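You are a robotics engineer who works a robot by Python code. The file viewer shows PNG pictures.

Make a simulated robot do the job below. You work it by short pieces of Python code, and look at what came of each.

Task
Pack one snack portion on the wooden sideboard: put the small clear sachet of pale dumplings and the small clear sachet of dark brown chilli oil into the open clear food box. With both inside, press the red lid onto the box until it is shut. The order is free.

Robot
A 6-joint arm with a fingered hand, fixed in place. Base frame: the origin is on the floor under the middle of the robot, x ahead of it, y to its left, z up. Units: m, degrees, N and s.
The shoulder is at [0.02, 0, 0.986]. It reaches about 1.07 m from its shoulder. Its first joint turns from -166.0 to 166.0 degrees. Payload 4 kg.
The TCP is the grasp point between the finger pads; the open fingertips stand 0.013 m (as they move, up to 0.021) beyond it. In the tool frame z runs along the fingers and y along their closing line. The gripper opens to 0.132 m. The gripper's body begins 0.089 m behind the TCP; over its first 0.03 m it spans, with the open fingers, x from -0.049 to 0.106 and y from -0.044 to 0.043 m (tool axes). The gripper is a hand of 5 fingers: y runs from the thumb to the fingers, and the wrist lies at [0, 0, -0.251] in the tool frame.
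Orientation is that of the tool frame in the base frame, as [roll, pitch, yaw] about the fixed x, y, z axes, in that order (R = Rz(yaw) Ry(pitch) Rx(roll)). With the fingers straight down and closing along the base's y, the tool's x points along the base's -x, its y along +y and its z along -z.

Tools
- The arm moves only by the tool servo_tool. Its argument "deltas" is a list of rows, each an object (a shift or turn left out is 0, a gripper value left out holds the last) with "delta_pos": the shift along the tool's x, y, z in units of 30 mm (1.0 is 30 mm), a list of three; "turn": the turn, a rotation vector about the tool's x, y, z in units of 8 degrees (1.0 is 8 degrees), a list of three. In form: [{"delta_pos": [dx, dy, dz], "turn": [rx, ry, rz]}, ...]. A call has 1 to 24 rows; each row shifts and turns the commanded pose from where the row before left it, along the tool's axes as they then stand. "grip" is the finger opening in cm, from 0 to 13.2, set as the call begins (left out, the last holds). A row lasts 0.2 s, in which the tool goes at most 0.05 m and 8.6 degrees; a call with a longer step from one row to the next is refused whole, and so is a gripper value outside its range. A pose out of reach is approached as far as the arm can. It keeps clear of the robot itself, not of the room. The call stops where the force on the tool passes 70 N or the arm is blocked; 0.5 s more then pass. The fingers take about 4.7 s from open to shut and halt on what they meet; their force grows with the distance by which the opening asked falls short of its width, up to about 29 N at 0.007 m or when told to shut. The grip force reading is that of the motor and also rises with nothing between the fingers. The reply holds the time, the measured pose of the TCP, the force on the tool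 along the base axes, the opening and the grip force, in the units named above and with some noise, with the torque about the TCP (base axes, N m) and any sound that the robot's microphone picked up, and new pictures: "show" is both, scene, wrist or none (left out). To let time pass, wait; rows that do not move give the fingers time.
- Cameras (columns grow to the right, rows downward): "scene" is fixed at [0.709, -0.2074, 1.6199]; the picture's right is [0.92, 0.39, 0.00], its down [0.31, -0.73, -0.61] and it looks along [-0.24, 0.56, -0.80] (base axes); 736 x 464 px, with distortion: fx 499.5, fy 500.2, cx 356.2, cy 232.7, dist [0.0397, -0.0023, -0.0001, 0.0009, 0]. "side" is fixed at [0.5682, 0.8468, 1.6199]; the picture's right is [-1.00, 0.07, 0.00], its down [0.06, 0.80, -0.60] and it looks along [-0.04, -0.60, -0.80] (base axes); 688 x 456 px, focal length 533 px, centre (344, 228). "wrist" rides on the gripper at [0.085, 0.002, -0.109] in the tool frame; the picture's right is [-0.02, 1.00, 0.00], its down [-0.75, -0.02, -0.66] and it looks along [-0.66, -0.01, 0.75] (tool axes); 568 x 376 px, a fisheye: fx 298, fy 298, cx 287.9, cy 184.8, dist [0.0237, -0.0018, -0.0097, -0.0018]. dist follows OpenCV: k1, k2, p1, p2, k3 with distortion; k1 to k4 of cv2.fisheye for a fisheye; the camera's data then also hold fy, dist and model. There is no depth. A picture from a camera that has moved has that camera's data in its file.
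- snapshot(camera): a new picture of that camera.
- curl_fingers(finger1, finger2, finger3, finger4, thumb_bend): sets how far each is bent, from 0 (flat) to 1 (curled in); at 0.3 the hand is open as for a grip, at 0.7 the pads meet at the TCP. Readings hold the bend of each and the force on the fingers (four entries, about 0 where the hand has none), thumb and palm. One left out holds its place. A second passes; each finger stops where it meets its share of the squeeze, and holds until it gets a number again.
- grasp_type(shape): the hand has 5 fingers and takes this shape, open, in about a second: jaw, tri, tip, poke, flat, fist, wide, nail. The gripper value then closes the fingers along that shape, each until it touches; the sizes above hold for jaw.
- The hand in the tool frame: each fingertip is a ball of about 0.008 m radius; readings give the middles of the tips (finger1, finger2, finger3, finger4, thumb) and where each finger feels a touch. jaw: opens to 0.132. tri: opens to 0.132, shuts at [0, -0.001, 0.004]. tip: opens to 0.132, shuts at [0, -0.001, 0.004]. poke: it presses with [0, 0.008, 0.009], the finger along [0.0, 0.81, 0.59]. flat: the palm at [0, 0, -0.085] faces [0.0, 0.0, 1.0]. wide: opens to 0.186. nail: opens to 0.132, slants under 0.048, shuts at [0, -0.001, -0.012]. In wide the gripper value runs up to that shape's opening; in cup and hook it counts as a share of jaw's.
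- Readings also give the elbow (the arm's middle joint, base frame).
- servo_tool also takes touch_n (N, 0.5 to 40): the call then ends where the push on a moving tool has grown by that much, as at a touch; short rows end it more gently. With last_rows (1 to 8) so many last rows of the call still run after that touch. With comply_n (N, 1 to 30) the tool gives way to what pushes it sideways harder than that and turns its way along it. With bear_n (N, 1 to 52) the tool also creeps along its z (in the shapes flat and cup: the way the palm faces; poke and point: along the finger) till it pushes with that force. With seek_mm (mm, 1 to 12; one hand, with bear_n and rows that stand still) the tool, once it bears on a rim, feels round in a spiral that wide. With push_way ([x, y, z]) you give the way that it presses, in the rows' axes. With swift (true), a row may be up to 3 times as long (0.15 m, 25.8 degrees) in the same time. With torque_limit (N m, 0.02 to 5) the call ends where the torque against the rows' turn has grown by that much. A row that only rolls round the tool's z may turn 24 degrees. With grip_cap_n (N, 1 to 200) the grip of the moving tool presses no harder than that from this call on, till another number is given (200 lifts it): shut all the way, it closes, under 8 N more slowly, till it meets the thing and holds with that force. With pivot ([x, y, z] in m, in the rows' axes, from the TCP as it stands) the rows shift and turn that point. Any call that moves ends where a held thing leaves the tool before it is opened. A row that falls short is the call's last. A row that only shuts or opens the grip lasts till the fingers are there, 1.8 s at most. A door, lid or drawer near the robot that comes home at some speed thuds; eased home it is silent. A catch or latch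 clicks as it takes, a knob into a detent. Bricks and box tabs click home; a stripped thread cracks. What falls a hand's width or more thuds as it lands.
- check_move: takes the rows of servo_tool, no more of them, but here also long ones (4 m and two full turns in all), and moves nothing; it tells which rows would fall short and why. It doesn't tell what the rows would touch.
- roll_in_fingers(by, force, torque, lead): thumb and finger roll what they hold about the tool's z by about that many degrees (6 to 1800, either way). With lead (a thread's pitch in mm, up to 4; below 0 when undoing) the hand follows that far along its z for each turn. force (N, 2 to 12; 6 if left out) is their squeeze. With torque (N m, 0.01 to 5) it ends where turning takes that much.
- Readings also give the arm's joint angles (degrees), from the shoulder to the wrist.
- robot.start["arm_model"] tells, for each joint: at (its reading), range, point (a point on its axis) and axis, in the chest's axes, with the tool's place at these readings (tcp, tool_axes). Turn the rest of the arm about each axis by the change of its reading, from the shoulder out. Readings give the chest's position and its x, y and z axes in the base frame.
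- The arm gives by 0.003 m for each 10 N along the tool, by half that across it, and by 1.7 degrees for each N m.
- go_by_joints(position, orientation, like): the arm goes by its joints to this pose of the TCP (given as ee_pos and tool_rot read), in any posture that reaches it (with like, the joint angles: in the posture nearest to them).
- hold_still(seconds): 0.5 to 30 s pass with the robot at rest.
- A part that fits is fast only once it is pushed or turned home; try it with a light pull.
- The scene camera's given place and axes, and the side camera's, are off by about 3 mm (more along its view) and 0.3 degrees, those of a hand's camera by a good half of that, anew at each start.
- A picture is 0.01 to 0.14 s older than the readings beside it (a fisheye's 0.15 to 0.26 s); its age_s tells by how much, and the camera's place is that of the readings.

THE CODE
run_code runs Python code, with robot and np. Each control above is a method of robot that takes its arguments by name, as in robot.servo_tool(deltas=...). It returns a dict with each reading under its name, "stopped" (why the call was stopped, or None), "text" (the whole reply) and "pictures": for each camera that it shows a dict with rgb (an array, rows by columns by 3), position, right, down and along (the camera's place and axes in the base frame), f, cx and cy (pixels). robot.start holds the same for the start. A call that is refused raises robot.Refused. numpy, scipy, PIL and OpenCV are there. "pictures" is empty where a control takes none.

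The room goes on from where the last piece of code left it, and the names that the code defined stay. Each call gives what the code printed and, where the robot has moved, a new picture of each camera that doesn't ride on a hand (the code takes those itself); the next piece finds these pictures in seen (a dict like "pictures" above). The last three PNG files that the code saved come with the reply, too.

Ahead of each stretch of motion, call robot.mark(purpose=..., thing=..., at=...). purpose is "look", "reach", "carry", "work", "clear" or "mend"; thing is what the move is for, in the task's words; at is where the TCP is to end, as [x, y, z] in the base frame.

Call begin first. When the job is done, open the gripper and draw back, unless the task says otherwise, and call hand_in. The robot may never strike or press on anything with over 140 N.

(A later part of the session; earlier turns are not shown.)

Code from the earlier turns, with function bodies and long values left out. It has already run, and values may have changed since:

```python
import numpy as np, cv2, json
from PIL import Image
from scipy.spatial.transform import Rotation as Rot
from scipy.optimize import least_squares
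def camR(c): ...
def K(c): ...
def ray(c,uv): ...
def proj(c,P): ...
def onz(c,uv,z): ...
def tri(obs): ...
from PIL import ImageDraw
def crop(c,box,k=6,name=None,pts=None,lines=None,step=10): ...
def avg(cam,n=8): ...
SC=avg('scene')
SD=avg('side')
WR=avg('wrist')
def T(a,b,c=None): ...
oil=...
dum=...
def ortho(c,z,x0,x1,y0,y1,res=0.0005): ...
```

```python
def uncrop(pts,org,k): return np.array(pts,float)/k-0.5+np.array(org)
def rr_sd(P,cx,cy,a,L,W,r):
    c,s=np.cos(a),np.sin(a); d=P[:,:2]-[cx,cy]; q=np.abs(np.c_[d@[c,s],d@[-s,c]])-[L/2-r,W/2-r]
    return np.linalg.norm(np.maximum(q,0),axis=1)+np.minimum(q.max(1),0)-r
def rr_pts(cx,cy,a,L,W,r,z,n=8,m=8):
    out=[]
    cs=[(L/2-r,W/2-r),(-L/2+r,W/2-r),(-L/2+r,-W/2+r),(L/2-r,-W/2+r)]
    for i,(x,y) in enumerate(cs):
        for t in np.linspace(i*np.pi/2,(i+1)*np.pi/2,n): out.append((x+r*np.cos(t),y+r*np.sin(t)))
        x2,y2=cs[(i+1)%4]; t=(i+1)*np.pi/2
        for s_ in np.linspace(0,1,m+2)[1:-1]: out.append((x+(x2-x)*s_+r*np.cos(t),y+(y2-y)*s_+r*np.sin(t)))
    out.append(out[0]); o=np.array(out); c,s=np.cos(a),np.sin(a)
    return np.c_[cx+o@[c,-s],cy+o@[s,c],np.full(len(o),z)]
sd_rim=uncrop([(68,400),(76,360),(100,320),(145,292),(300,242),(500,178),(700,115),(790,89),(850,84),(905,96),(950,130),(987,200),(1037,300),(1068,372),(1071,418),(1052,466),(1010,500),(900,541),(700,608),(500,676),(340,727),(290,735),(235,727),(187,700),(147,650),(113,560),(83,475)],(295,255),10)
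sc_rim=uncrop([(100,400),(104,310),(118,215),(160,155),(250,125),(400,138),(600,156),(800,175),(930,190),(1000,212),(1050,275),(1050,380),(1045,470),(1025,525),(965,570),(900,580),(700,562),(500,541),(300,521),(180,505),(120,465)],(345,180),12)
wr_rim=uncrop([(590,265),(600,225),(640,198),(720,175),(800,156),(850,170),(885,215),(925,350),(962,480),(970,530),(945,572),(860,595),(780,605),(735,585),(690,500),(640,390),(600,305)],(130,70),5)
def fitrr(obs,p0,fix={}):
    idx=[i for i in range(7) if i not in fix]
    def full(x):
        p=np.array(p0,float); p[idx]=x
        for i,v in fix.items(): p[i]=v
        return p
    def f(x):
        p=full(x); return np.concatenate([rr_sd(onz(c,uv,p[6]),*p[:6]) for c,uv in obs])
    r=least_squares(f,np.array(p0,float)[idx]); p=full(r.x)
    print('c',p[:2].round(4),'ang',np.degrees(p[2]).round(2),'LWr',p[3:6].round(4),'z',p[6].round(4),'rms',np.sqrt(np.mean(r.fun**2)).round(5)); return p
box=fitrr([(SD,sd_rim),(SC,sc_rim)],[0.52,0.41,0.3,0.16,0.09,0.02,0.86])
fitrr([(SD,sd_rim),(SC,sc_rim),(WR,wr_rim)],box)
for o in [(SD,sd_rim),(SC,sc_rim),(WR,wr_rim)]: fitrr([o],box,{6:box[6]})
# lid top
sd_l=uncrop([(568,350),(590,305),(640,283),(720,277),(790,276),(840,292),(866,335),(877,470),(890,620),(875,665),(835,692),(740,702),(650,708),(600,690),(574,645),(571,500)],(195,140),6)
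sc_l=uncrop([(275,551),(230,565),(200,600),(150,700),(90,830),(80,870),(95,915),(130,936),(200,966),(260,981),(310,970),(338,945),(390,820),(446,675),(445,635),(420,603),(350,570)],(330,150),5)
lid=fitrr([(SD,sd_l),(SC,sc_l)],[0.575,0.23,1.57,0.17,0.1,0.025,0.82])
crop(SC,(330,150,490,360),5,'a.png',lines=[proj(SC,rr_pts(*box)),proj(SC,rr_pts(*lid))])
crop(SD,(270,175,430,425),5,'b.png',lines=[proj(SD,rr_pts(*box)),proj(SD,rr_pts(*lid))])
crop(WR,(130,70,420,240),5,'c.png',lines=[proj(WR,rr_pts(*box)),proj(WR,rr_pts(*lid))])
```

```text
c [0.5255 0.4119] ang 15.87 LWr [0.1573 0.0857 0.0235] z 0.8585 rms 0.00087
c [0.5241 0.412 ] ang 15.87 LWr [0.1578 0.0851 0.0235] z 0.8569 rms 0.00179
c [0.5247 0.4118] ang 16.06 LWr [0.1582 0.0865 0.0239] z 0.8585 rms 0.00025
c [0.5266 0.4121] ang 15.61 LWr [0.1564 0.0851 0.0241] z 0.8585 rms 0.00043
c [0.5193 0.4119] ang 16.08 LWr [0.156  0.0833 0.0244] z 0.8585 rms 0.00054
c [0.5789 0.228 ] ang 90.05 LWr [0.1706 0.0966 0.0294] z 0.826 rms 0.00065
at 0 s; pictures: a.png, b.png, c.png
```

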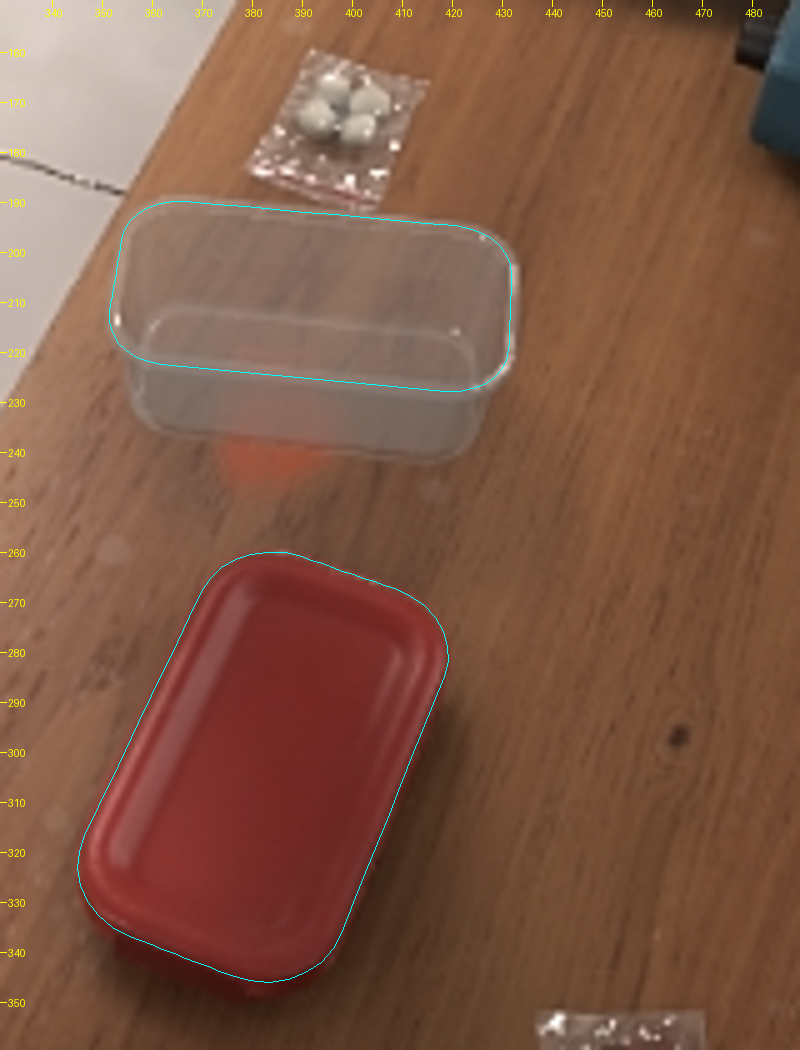

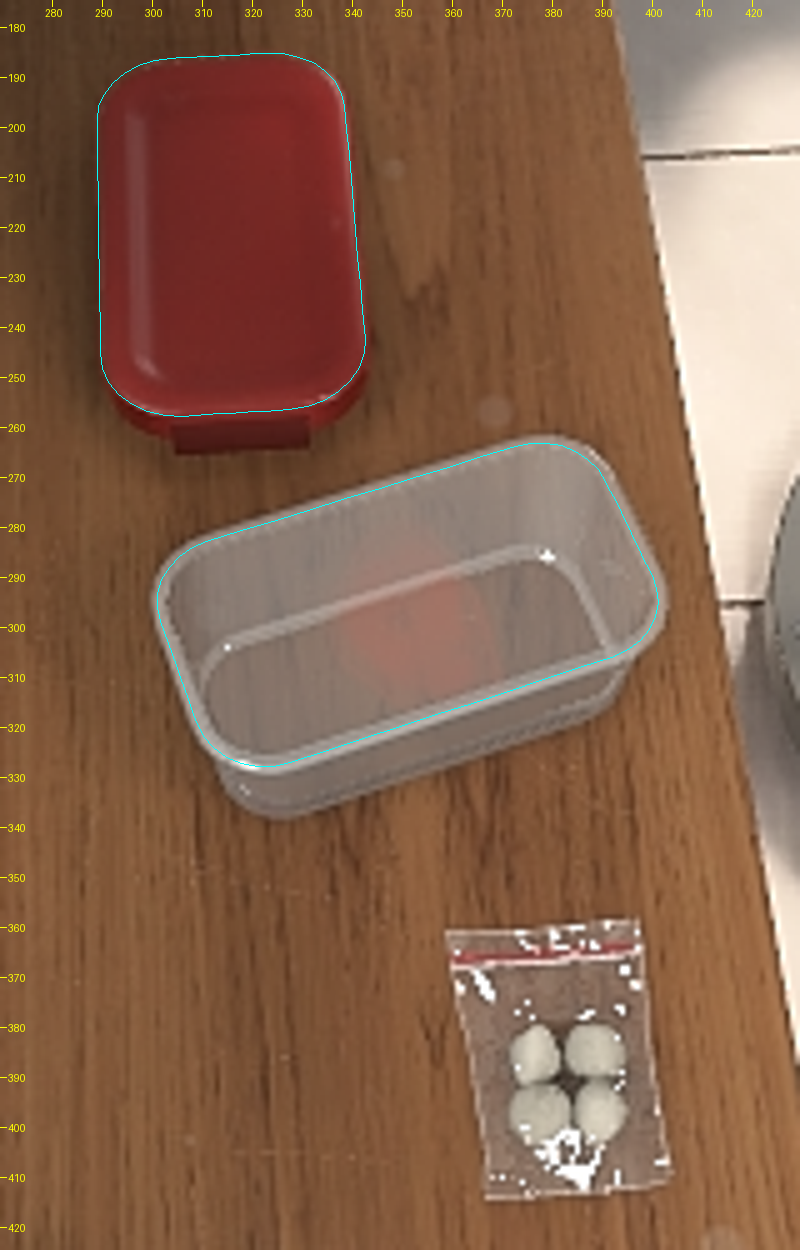

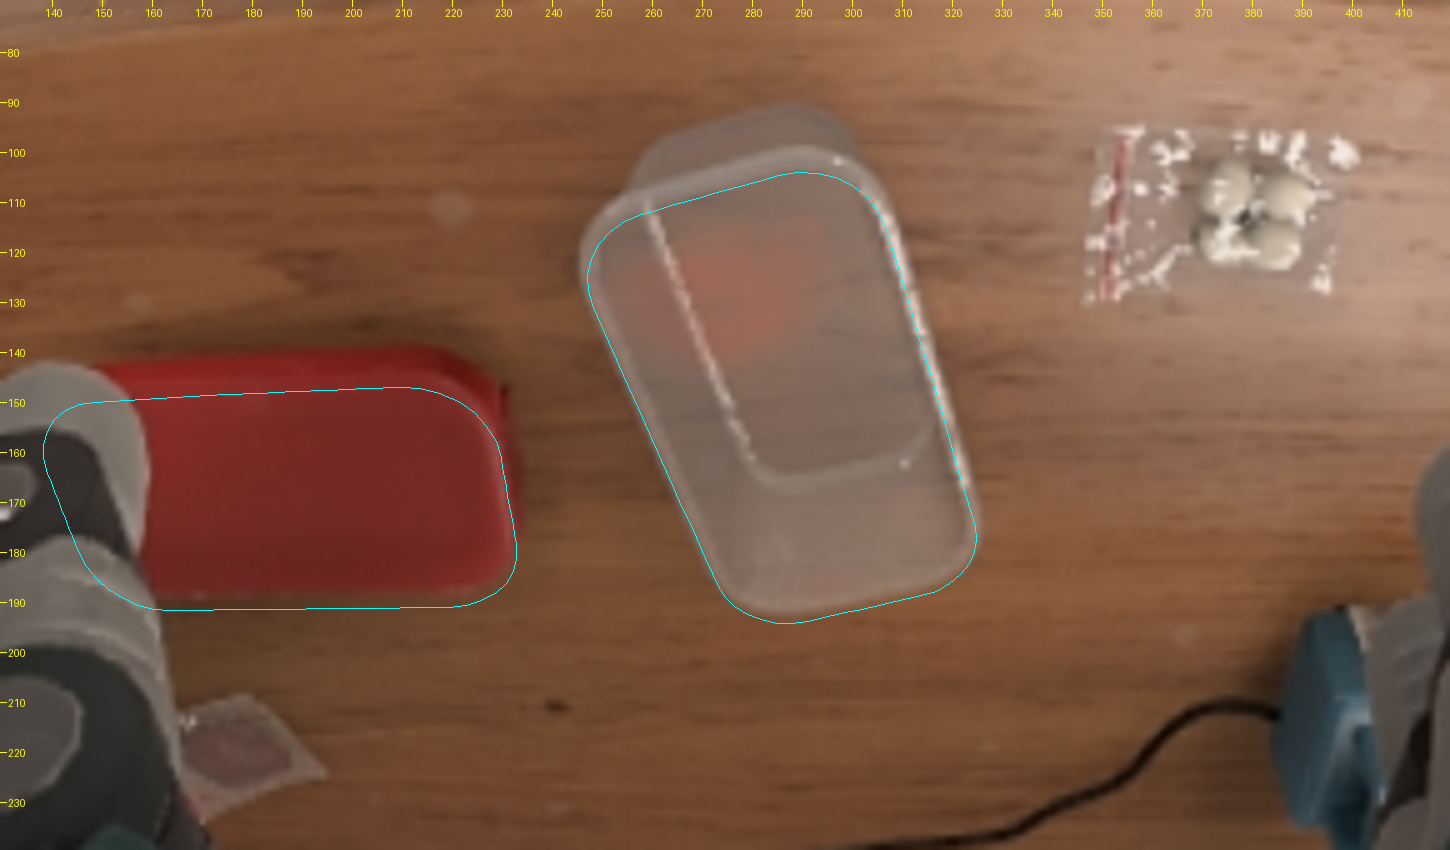

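```python
print('tray leg',onz(SC,[(417,131.5)],0.8),'tray corner',onz(SC,[(412,113),(498,137)],0.85))
print('sealer',onz(SC,[(481,178),(515,188)],0.8))
print('back edge',onz(SC,[(497,462),(550,240)],0.8),onz(SD,[(155,450),(204,79)],0.8))
print('socket');T((583,203),(124,289)); T((559,267),(146,293))
def Rtool(ydeg):
    a=np.radians(ydeg); y=np.array([np.cos(a),np.sin(a),0]); z=np.array([0,0,-1.]); return np.c_[np.cross(y,z),y,z]
def Rof(r): return Rot.from_euler('xyz',r['tool_rot'],degrees=True).as_matrix()
last=robot.start
def show(r,keys=('stopped','clock','ee_pos','tool_rot','force','torque','opening','grip_force','bend','finger forces','fingertips','joint angles')):
    print(r['text'])
def rows_from(poses,p0,R0):
    rows=[];p=np.array(p0,float);R=R0
    for q,Rq in poses:
        rows.append({'delta_pos':(R.T@(q-p)/0.03).tolist(),'turn':(np.degrees(Rot.from_matrix(R.T@Rq).as_rotvec())/8).tolist()}); p,R=q,Rq
    return rows
def path(p0,R0,wps,R1=None,v=0.04,w=7.5,blend=0.04,rot=(0.0,1.0),nmin=2):
    P=[np.array(p0,float)]+[np.array(x,float) for x in wps]
    pts=[P[0]]
    for i in range(1,len(P)-1):
        a,b,c=P[i-1],P[i],P[i+1]; la,lc=np.linalg.norm(a-b),np.linalg.norm(c-b)
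        s=b+(a-b)/la*min(blend,la*.5); e=b+(c-b)/lc*min(blend,lc*.5)
        for t in np.linspace(0,1,12): pts.append((1-t)**2*s+2*t*(1-t)*b+t*t*e)
    pts.append(P[-1]); pts=np.array(pts)
    S=np.r_[0,np.cumsum(np.linalg.norm(np.diff(pts,axis=0),axis=1))]; L=S[-1]
    R1=R0 if R1 is None else R1
    rv=Rot.from_matrix(R0.T@R1).as_rotvec(); ang=np.degrees(np.linalg.norm(rv))
    u=np.linspace(0,1,600); fr=np.clip((u-rot[0])/(rot[1]-rot[0]),0,1); fr=0.5*fr+0.5*fr*fr*(3-2*fr)
    cost=np.r_[0,np.cumsum(np.maximum(np.diff(u)*L/v,np.diff(fr)*ang/w)+1e-9)]
    n=max(nmin,int(np.ceil(cost[-1]+2)))
    sp=np.minimum(1,np.minimum(np.arange(1,n+1),np.arange(n,0,-1))/3.0); cc=np.cumsum(sp)/sp.sum()*cost[-1]
    out=[]
    for c in cc:
        uu=np.interp(c,cost,u); f=np.interp(uu,u,fr)
        out.append((np.array([np.interp(uu*L,S,pts[:,k]) for k in range(3)]),R0@Rot.from_rotvec(rv*f).as_matrix()))
    return out
def go(wps,R1=None,check=False,pk={},**kw):
    global last
    p0=np.array(last['ee_pos']);R0=Rof(last)
    rows=rows_from(path(p0,R0,wps,R1,**pk),p0,R0)
    if check:
        print(len(rows),robot.check_move(deltas=rows)['text']); return
    assert len(rows)<=24,len(rows)
    last=robot.servo_tool(deltas=rows,**kw); show(last); return last
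print(dum.mean(0),oil.mean(0))
go([(0.488,0.549,0.97),(0.488,0.549,0.89)],Rtool(91),check=True)
```

```text
tray leg [[0.48296526 0.71158792 0.8       ]] tray corner [[0.46508301 0.71240917 0.85      ]
 [0.67099968 0.70786789 0.85      ]]
sealer [[0.6648584  0.61971322 0.8       ]
 [0.74109731 0.61876394 0.8       ]]
back edge [[0.83257339 0.04914461 0.8       ]
 [0.83602539 0.5042807  0.8       ]] [[ 0.82966547  0.61860857  0.8       ]
 [ 0.83202467 -0.24534866  0.8       ]]
socket
[0.8457 0.4494 0.9777] [array([ 0.1, -0. ]), array([ 0.2, -0. ])]
[0.8534 0.3917 0.8681] [array([1.8, 0.1]), array([ 2. , -0.1])]
[0.4898042  0.54936578 0.80787375] [0.74077767 0.15225177 0.80777897]
10 every row is in reach
fingertips at the last pose, as now bent (base frame): [[0.451, 0.623, 0.886], [0.474, 0.623, 0.886], [0.498, 0.623, 0.886], [0.521, 0.624, 0.886], [0.489, 0.473, 0.888]]
at 0 s; pictures: scene, side
```

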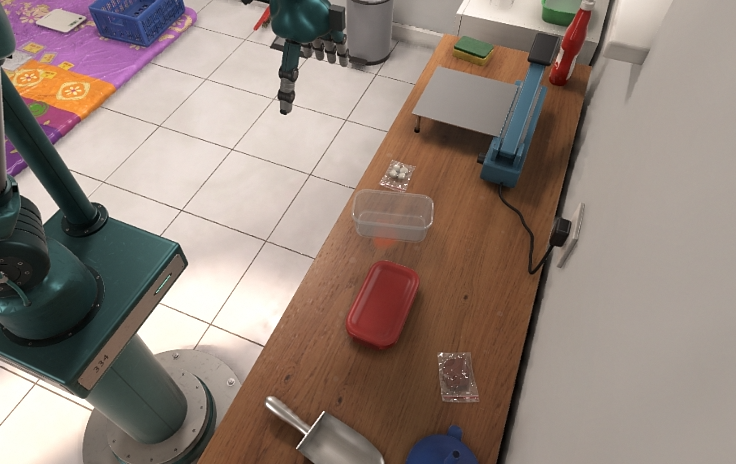

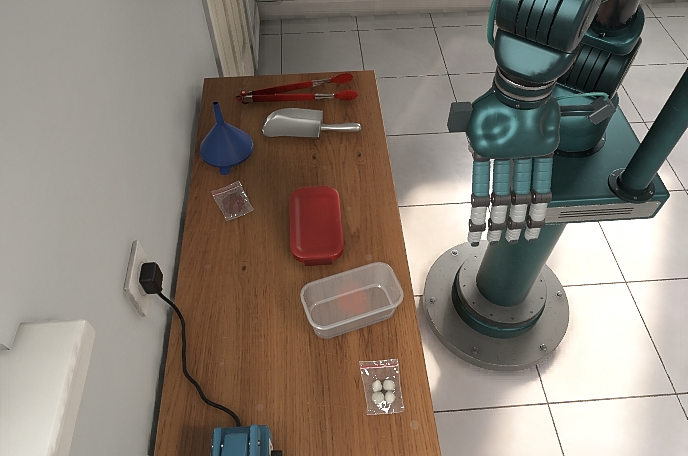

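```python
robot.mark(purpose='reach',thing='sachet of pale dumplings',at=[0.488,0.549,0.82])
last=robot.grasp_type(shape='tri'); show(last)
go([(0.488,0.549,0.97),(0.488,0.549,0.885)],Rtool(91),grip=10.8)
r1=last
W1=avg('wrist',4); SC1=avg('scene',4); SD1=avg('side',4)
crop(W1,(0,0,568,376),2,'a.png',lines=[proj(W1,np.r_[dum,dum[:1]]),proj(W1,rr_pts(*box))],step=50)
crop(SC1,(330,20,500,250),4,'b.png',step=20)
```

```text
clock: 0.9
ee_pos: [0.3558, 0.4156, 1.1115]
tool_rot: [-180.0, 0.0, 179.9]
force: [0.2, -0.6, 0.1]
torque: [0.01, -0.02, 0.0]
opening: 0.1318
grip_force: 0.0
shape: tri
bend: [0.02, 0.3, 0.3, 0.02, 0.27]
finger forces: [0.1, 0.0, 0.1, 0.0, 0.1, 0.0]
fingertips: [[0.0347, 0.1004, -0.0109], [0.0121, 0.0743, 0.0047], [-0.0114, 0.0742, 0.005], [-0.0347, 0.1003, -0.0107], [0.0002, -0.0762, 0.0031]]
joint angles: [-51.1, 17.8, 0.0, 85.5, 0.0, 76.7, -38.9]
elbow: [0.1318, 0.1384, 1.4036]
chest position: [0.0009, 0.0001, 0.9851]
chest axes: [[1.0, 0.0, 0.0], [0.0, 1.0, 0.0], [0.0, 0.0, 1.0]]
clock: 3.5
ee_pos: [0.4882, 0.5495, 0.8844]
tool_rot: [-179.8, 0.1, -179.0]
force: [0.3, -0.2, 0.2]
torque: [-0.01, -0.02, -0.01]
opening: 0.1068
grip_force: 0.0
shape: tri
bend: [0.05, 0.37, 0.37, 0.05, 0.38]
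finger forces: [0.0, 0.0, 0.0, 0.1, 0.1, 0.0]
fingertips: [[0.0352, 0.0983, -0.0085], [0.0124, 0.0618, 0.0048], [-0.0117, 0.0619, 0.0046], [-0.0355, 0.0971, -0.008], [-0.0001, -0.064, 0.0038]]
joint angles: [-49.7, 50.8, 0.0, 63.0, 0.5, 66.3, -41.7]
elbow: [0.2647, 0.2867, 1.2392]
joints allow a turn about the tool's z of: [210.0, -130.0]
chest position: [0.0009, 0.0001, 0.9851]
chest axes: [[1.0, 0.0, 0.0], [0.0, 1.0, 0.0], [0.0, 0.0, 1.0]]
at 3 s; pictures: scene, side, a.png, b.png
```

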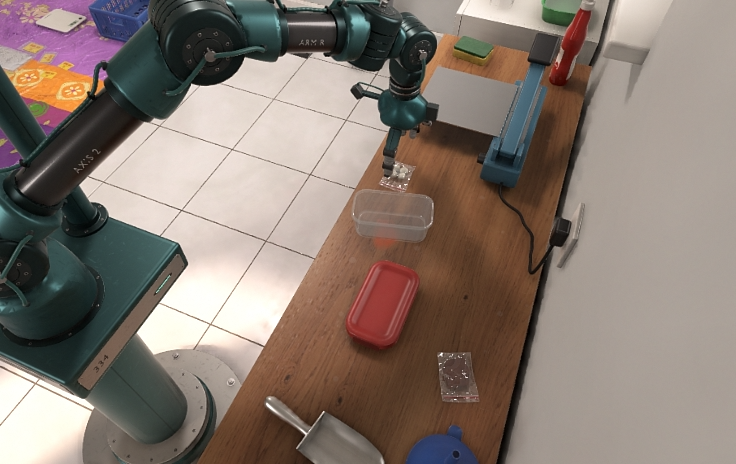

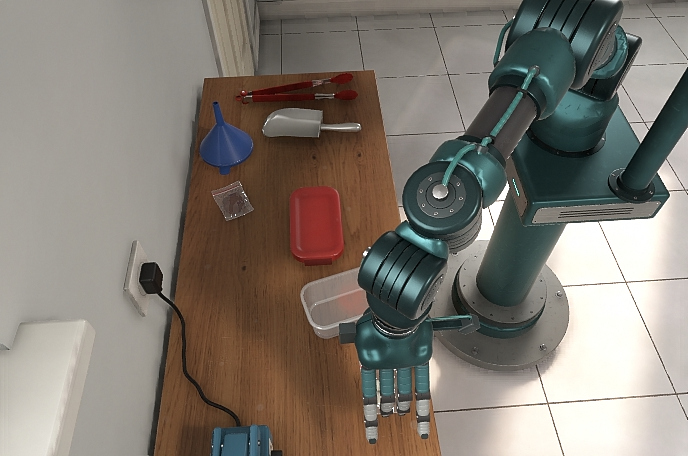

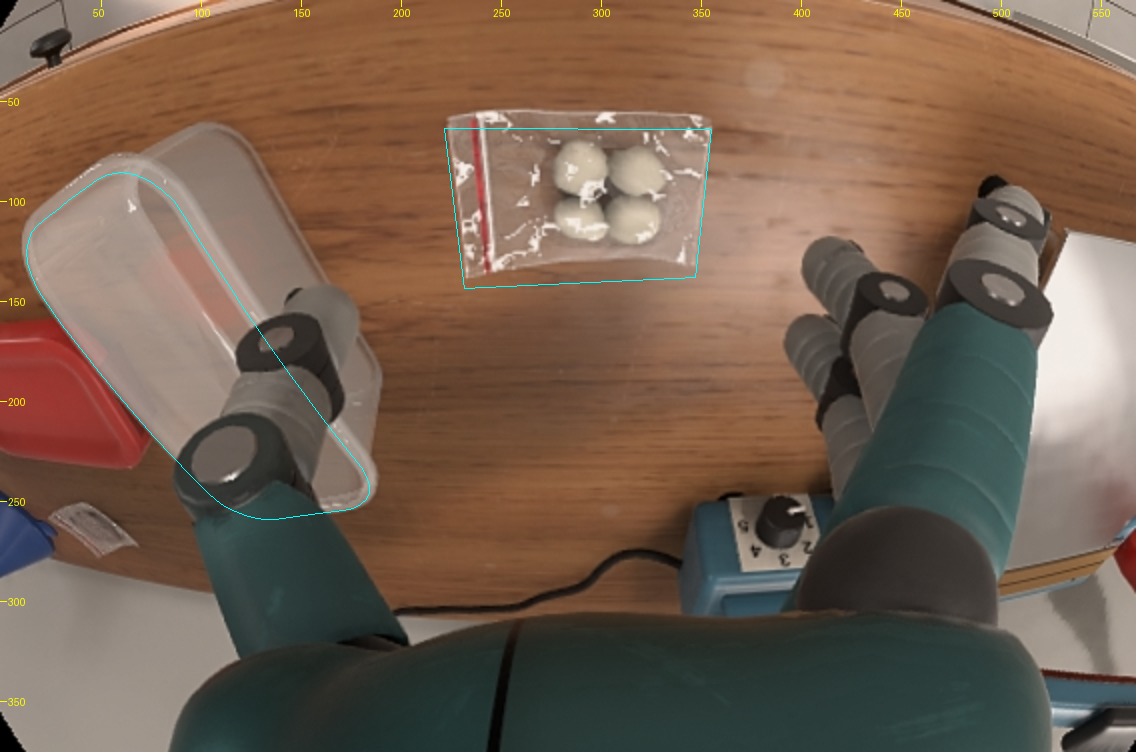

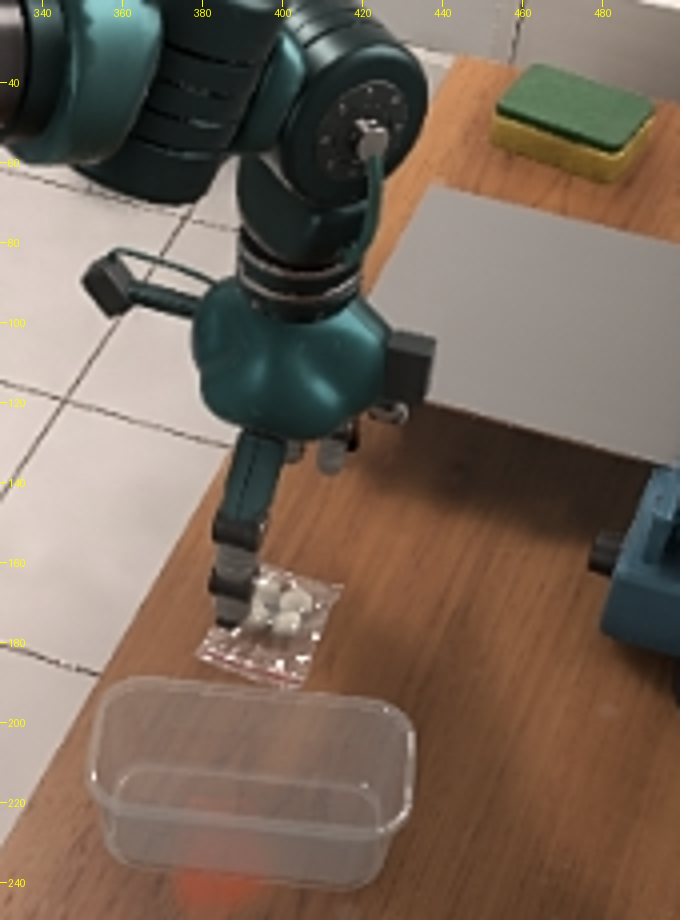

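```python
crop(W1,(210,20,400,150),7,'a.png')
crop(WR,(335,75,425,140),12,'b.png')
a=crop(SC,(370,145,425,198),12); b=crop(SD,(350,350,425,435),8)
im=Image.new('RGB',(a.width+b.width,max(a.height,b.height))); im.paste(a,(0,0)); im.paste(b,(a.width,0)); im.save('c.png')
```

```text
at 3 s; pictures: a.png, b.png, c.png
```

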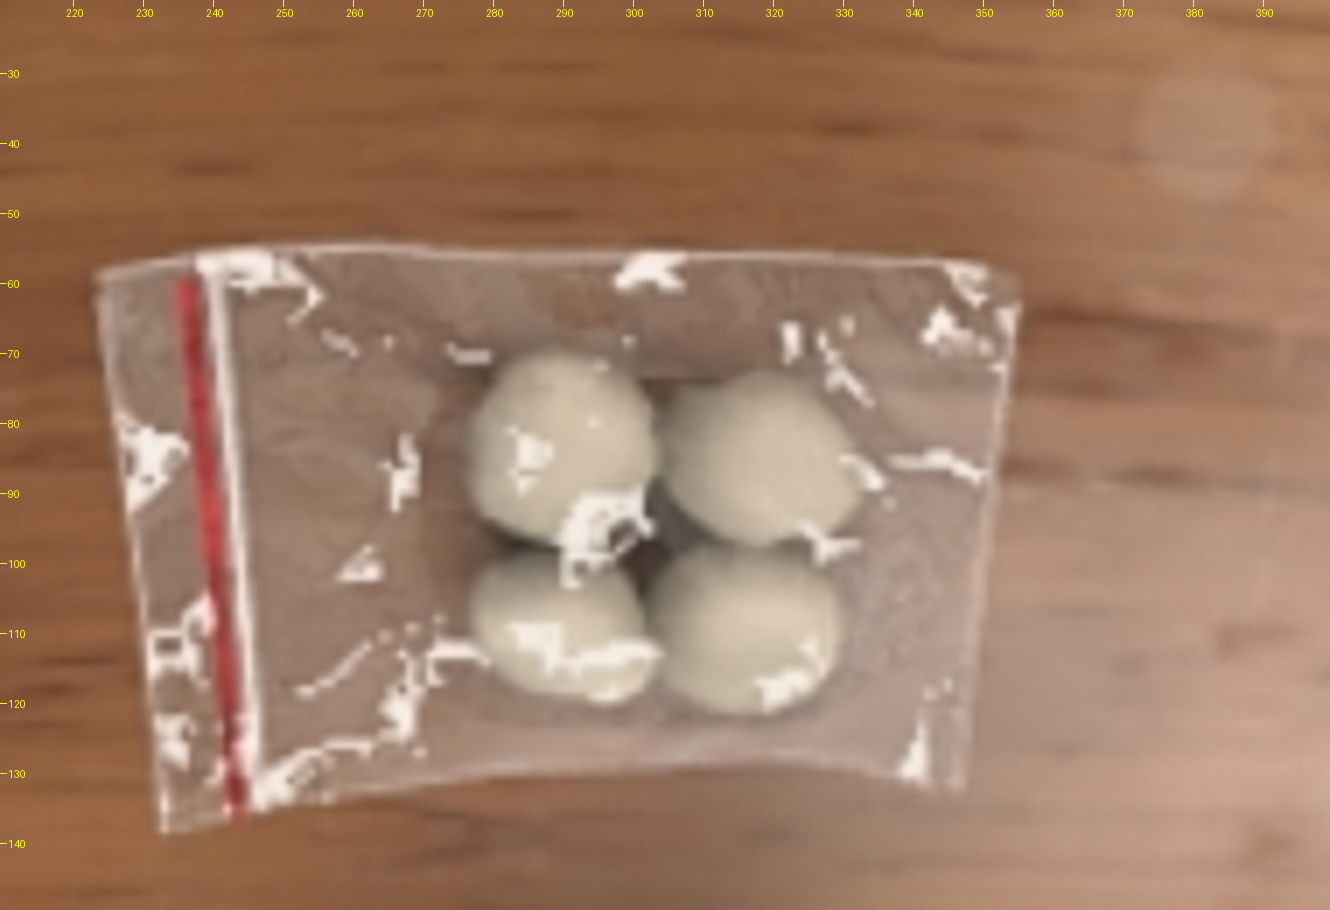

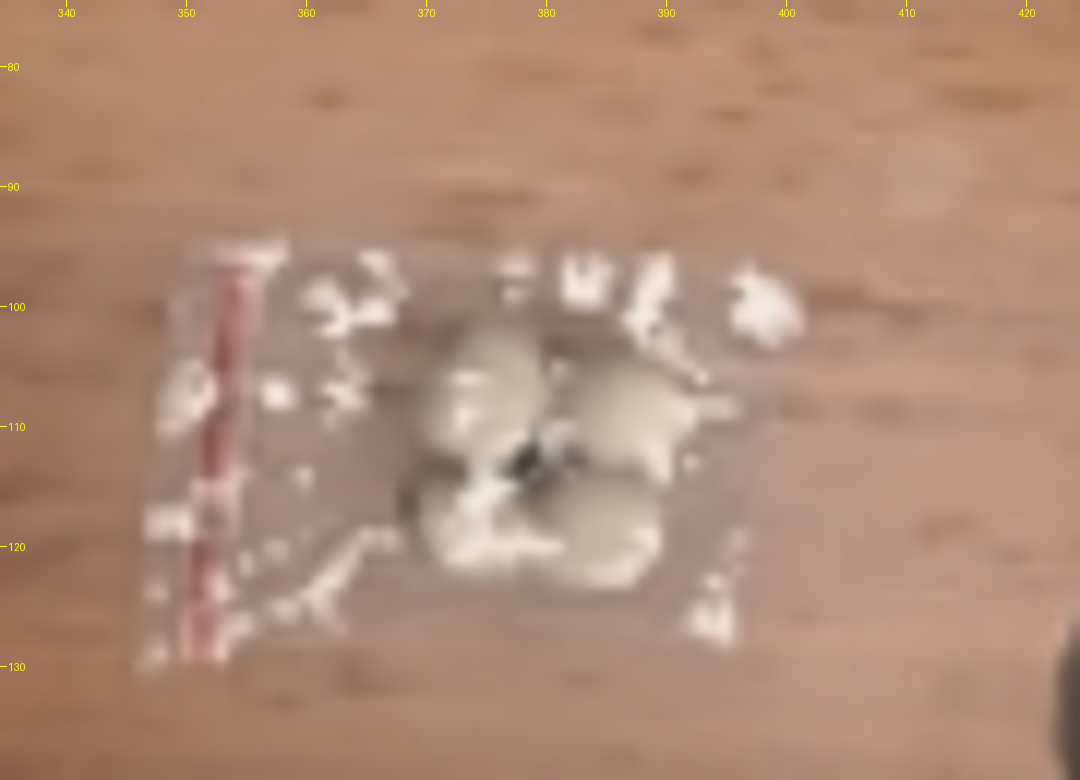

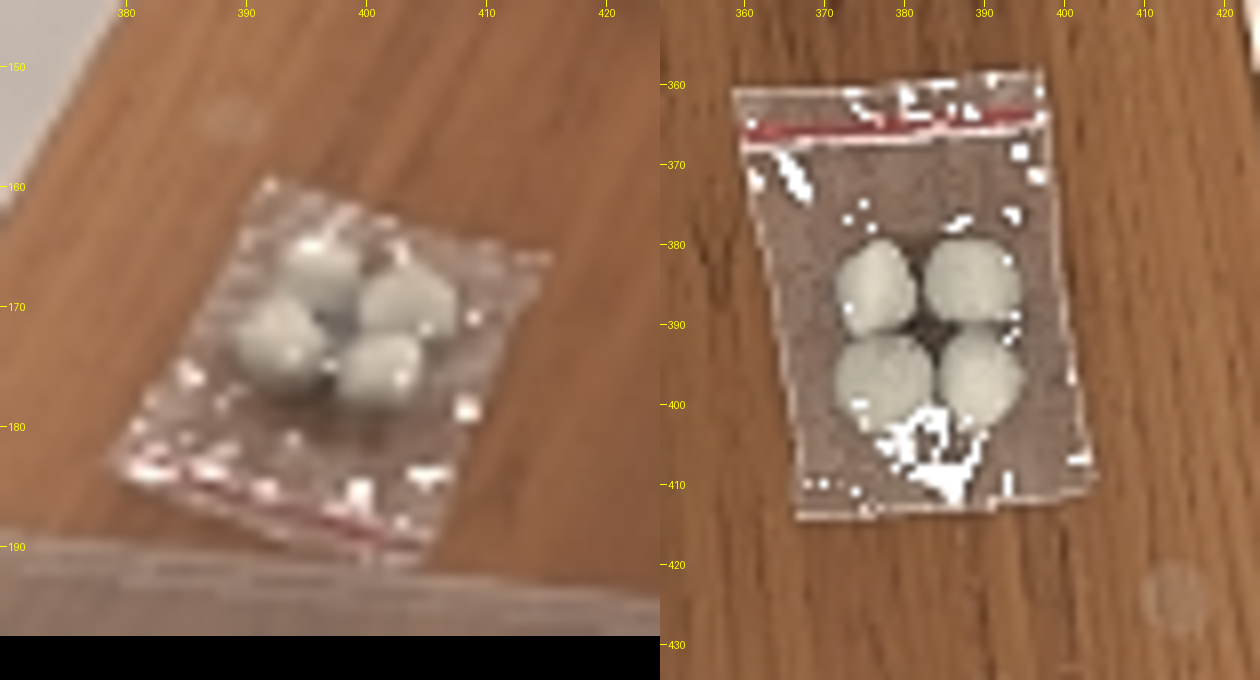

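```python
def adj(c,d):
    R=camR(c); c2=dict(c); c2['position']=np.array(c['position'])+R.T@d[:3]
    R2=Rot.from_rotvec(d[3:]).as_matrix()@R; c2['right'],c2['down'],c2['along']=R2; return c2
cams={'SC':(SC,0),'SD':(SD,1),'WR':(WR,2),'W1':(W1,2)}
feats=[ # (on table?, obs)
 (1,{'SC':(465.2,296.8),'SD':(243.3,267.6),'WR':(240.6,210.7)}),
 (1,{'SC':(352,259.6),'SD':(368.3,256.6),'WR':(219.6,111.3)}),
 (1,{'SC':(339.3,399.7),'SD':(313.5,156.8)}),
 (1,{'SC':(286.5,377.5),'SD':(358.8,154.5)}),
 (1,{'SC':(388.7,154.6),'SD':(414.1,424.4),'WR':(412,89),'W1':(381.8,38.8)}),
 (0,{'SC':(391.7,159),'SD':(404.2,410.8),'W1':(355.5,58.5)}),
 (0,{'SC':(415.8,165.7),'SD':(366.4,414.5),'W1':(347.2,132.6),'WR':(395.8,128.6)}),
 (0,{'SC':(404.6,191.6),'SD':(358.4,360.5),'W1':(232.3,138.6),'WR':(345.7,130.7)}),
 (0,{'SC':(378.2,183.7),'SD':(397.3,358.2),'W1':(222.7,58.3),'WR':(349.2,95.2)}),
]
rims={'SD':sd_rim,'SC':sc_rim,'WR':wr_rim}
def BA(ztab=None,extra=None):
    X0=np.array([tri([(cams[k][0],uv) for k,uv in o.items()])[0] for _,o in feats])
    sig=np.r_[[.003,.003,.005],np.radians([.3]*3),[.003,.003,.005],np.radians([.3]*3),[.0017,.0017,.003],np.radians([.18]*3)]
    wk=[k for k in cams if cams[k][1]==2]; sw=np.tile(np.r_[[.0003]*3,np.radians([.04]*3)],len(wk))
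    n0=26+len(sw)
    def getC(x):
        C={k:adj(c,x[6*i:6*i+6]) for k,(c,i) in cams.items()}
        for j,k in enumerate(wk): C[k]=adj(C[k],x[26+6*j:32+6*j])
        return C
    def f(x):
        C=getC(x); zt=x[18]; b=x[19:26]; X=x[n0:].reshape(-1,3)
        r=[x[:18]/sig,x[26:n0]/sw]
        for (t,o),P in zip(feats,X):
            for k,uv in o.items(): r.append((proj(C[k],P)[0]-uv)/0.4)
            if t: r.append([(P[2]-zt)/0.0002])
        for k,uv in rims.items(): r.append(rr_sd(onz(C[k],uv,b[6]),*b[:6])/0.0012)
        if ztab: r.append([(zt-ztab)/0.0005])
        return np.concatenate(r)
    x0=np.r_[np.zeros(18),0.8,box,np.zeros(len(sw)),X0.ravel()]
    r=least_squares(f,x0,x_scale=0.001); x=r.x
    sd=np.sqrt(np.diag(np.linalg.inv(r.jac.T@r.jac)))
    print('chi2',2*r.cost,len(r.fun)-len(x),'\ncam',(x[:18]/sig).round(1).reshape(3,6),'\nzt',x[18].round(4),sd[18].round(4),'box',x[19:26].round(4),np.degrees(x[21]),sd[19:26].round(4))
    return x[:18].reshape(3,6),x[18],x[19:26],x[n0:].reshape(-1,3)
D,zt,box2,X=BA(); print(X.round(4),X[5:9].mean(0))
```

```text
chi2 29.112482391226248 93 
cam [[-0.1  0.1 -0.4  0.1  0.4  0.8]
 [ 0.1  0.4  0.3  0.3 -0.3 -0.4]
 [ 0.1  0.1 -0.2  1.3 -0.4 -0.5]] 
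zt 0.7979 0.0025 box [0.5237 0.4129 0.2777 0.1579 0.0855 0.024  0.8557] 15.91202562409906 [0.0019 0.0016 0.0056 0.0008 0.0006 0.0011 0.0023]
[[0.7122 0.3101 0.7979]
 [0.4828 0.3034 0.7979]
 [0.5736 0.04   0.7979]
 [0.4761 0.0394 0.7979]
 [0.4446 0.6112 0.7979]
 [0.4576 0.5926 0.806 ]
 [0.5153 0.5932 0.805 ]
 [0.5196 0.5072 0.8064]
 [0.4571 0.5072 0.8057]] [0.48738157 0.55006488 0.8057547 ]
at 3 s; pictures: none, as the robot has not moved
```

```python
go([(0.487,0.551,0.821)],Rtool(90.7))
rows=[{'delta_pos':[0,0,0.0015/0.03]}]*11+[{'delta_pos':[0,0,-0.001/0.03]}]
last=robot.servo_tool(deltas=rows,touch_n=2.0,last_rows=1); show(last)
W2=avg('wrist',4); SC2=avg('scene',4); SD2=avg('side',4); r2=last
crop(W2,(0,0,568,376),2,'a.png',step=50)
```

```text
clock: 4.6
ee_pos: [0.4858, 0.551, 0.8218]
tool_rot: [179.7, 0.0, -179.1]
force: [0.7, 0.1, -0.3]
torque: [0.0, -0.03, -0.03]
opening: 0.1068
grip_force: 0.1
shape: tri
bend: [0.05, 0.37, 0.37, 0.05, 0.38]
finger forces: [0.0, 0.0, 0.0, 0.1, 0.1, 0.1]
fingertips: [[0.0352, 0.0983, -0.0085], [0.0124, 0.0618, 0.0048], [-0.0117, 0.0619, 0.0046], [-0.0355, 0.0971, -0.008], [-0.0001, -0.064, 0.0038]]
joint angles: [-49.6, 54.3, 0.0, 66.1, -0.5, 59.5, -40.9]
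elbow: [0.2765, 0.2989, 1.2152]
joints allow a turn about the tool's z of: [210.0, -130.0]
chest position: [0.0009, 0.0001, 0.9851]
chest axes: [[1.0, 0.0, 0.0], [0.0, 1.0, 0.0], [0.0, 0.0, 1.0]]
clock: 7.3
ee_pos: [0.4867, 0.5503, 0.8134]
tool_rot: [179.7, 0.0, -179.0]
force: [0.9, -0.9, -0.5]
torque: [-0.02, 0.01, -0.04]
opening: 0.1069
grip_force: 0.0
shape: tri
bend: [0.05, 0.37, 0.37, 0.05, 0.38]
finger forces: [0.1, 0.1, 0.0, 0.0, 0.0, 0.1]
fingertips: [[0.0352, 0.0983, -0.0085], [0.0124, 0.0618, 0.0048], [-0.0117, 0.0619, 0.0046], [-0.0355, 0.0971, -0.008], [-0.0001, -0.064, 0.0038]]
joint angles: [-49.6, 54.7, 0.0, 66.4, -0.5, 58.7, -41.0]
elbow: [0.2741, 0.3014, 1.2179]
joints allow a turn about the tool's z of: [210.0, -130.0]
a touch in row 8; it went on from row 12
chest position: [0.0009, 0.0001, 0.9851]
chest axes: [[1.0, 0.0, 0.0], [0.0, 1.0, 0.0], [0.0, 0.0, 1.0]]
at 7 s; pictures: scene, side, a.png
```

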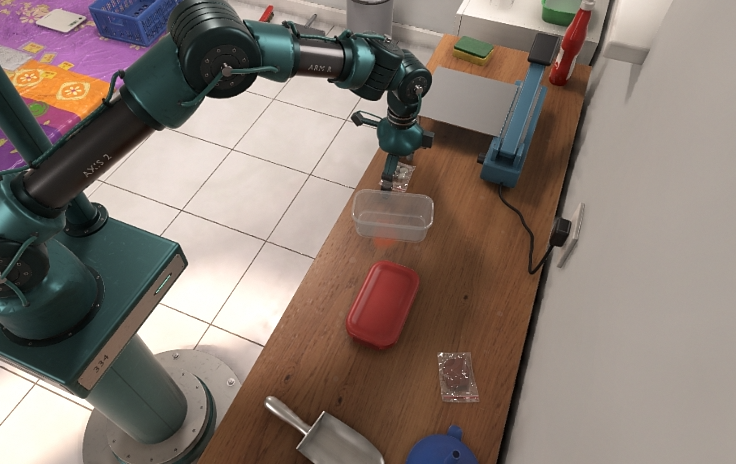

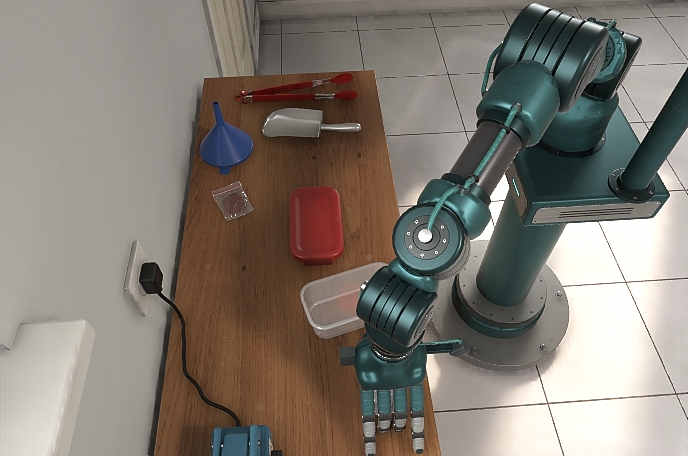

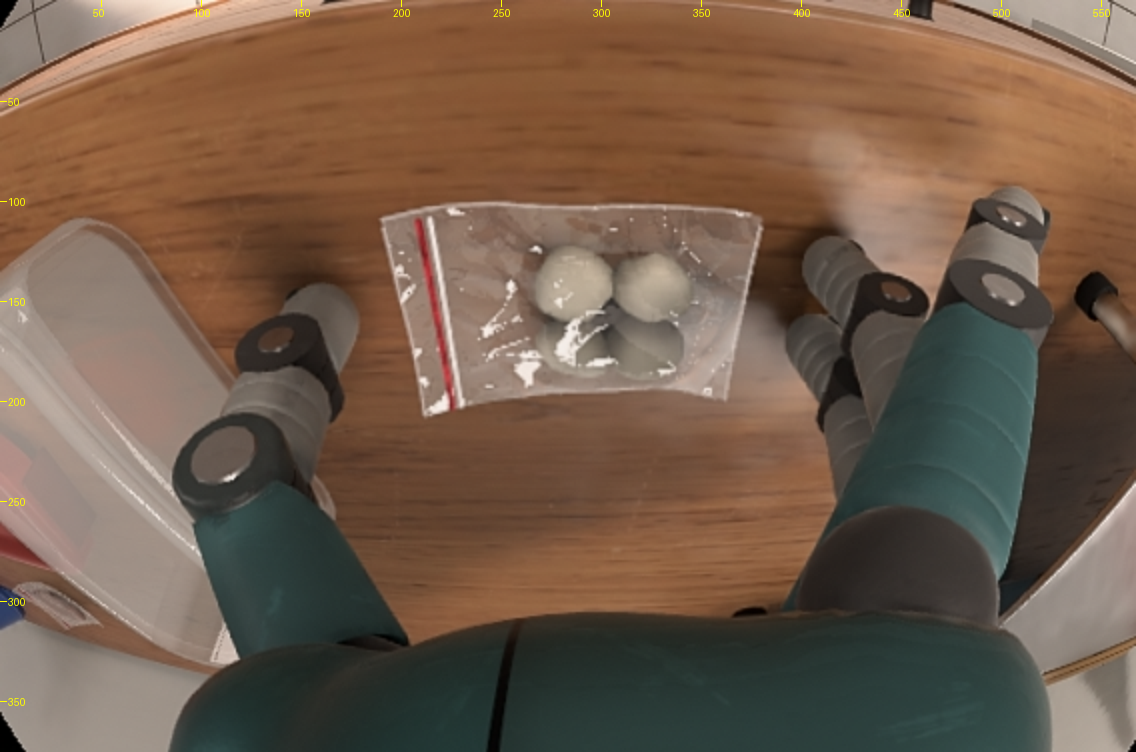

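```python
last=robot.servo_tool(deltas=[{}],grip=0,grip_cap_n=6); show(last)
W3=avg('wrist',4)
crop(W3,(0,0,568,376),2,'a.png',step=50)
```

```text
clock: 12.8
ee_pos: [0.4866, 0.5509, 0.8151]
tool_rot: [179.8, -0.1, -179.1]
force: [0.3, -1.5, 3.2]
mean force: [0.01, -0.41, 1.67]
torque: [-0.08, 0.02, 0.0]
opening: 0.0004
grip_force: 0.1
shape: tri
bend: [0.05, 0.72, 0.72, 0.05, 0.68]
finger forces: [0.1, 0.1, 0.0, 0.1, 3.9, 0.0]
fingertips: [[0.0352, 0.0983, -0.0085], [0.0123, 0.001, 0.0048], [-0.012, 0.0014, 0.006], [-0.0355, 0.0971, -0.008], [0.0007, -0.0159, 0.0037]]
touch: [-, -, -, -, [-0.0008, -0.0181, 0.0158]]
joint angles: [-49.6, 54.6, 0.0, 66.3, -0.3, 59.0, -41.1]
elbow: [0.2749, 0.3032, 1.216]
joints allow a turn about the tool's z of: [210.0, -130.0]
chest position: [0.0009, 0.0, 0.9851]
chest axes: [[1.0, 0.0, 0.0], [0.0, 1.0, 0.0001], [0.0, -0.0001, 1.0]]
at 13 s; pictures: scene, side, a.png
```

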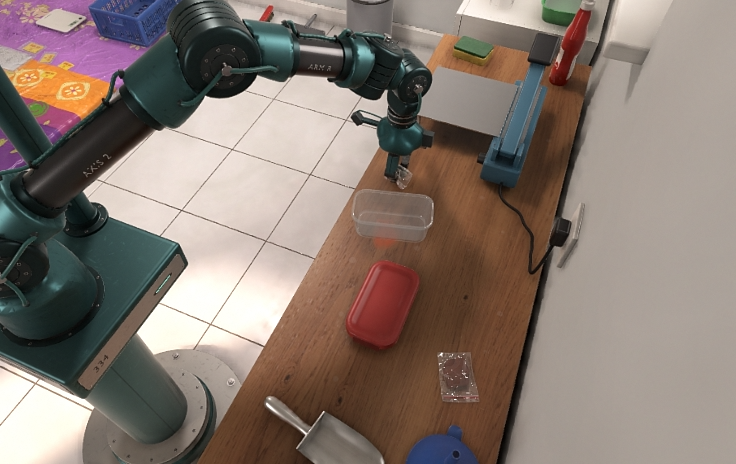

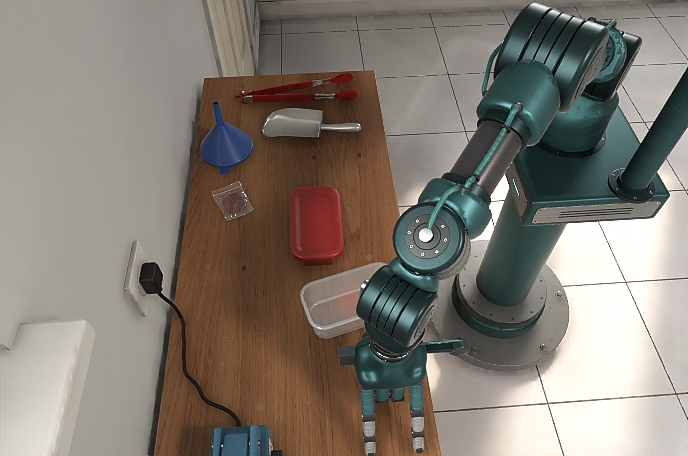

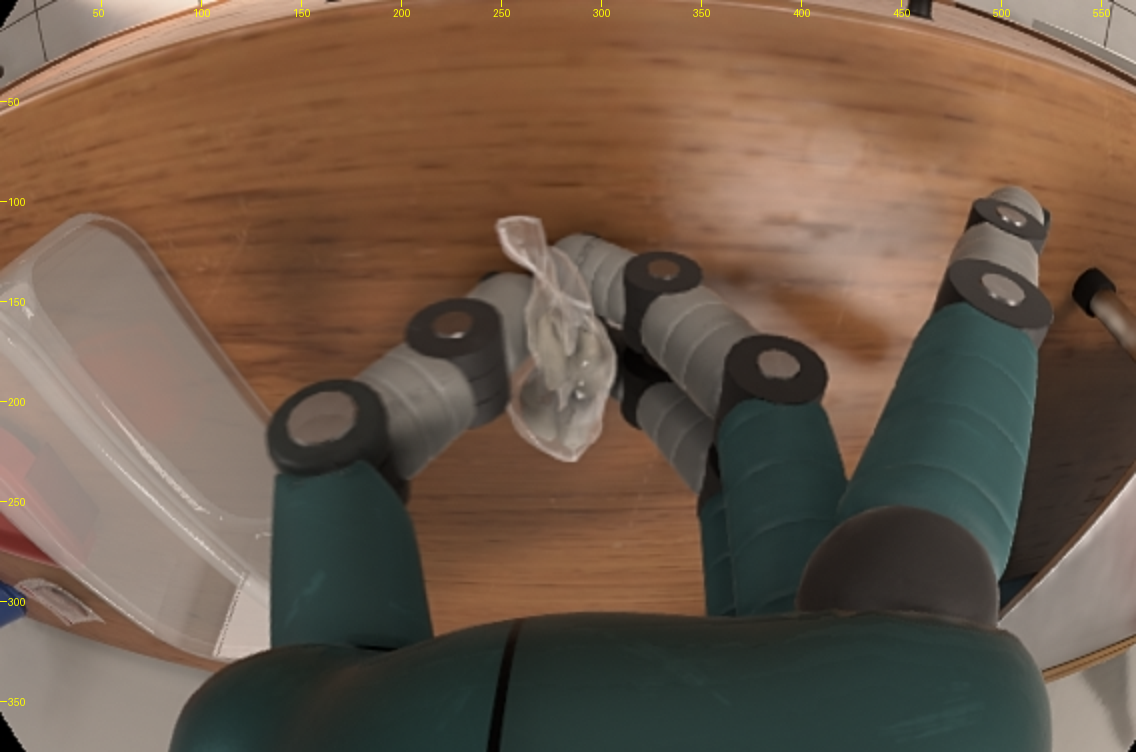

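```python
SC3=avg('scene',8); W3=avg('wrist',8)
crop(W3,(200,90,380,250),7,'a.png')
crop(SC3,(365,140,435,205),14,'b.png')
```

```text
at 16 s; pictures: a.png, b.png
```

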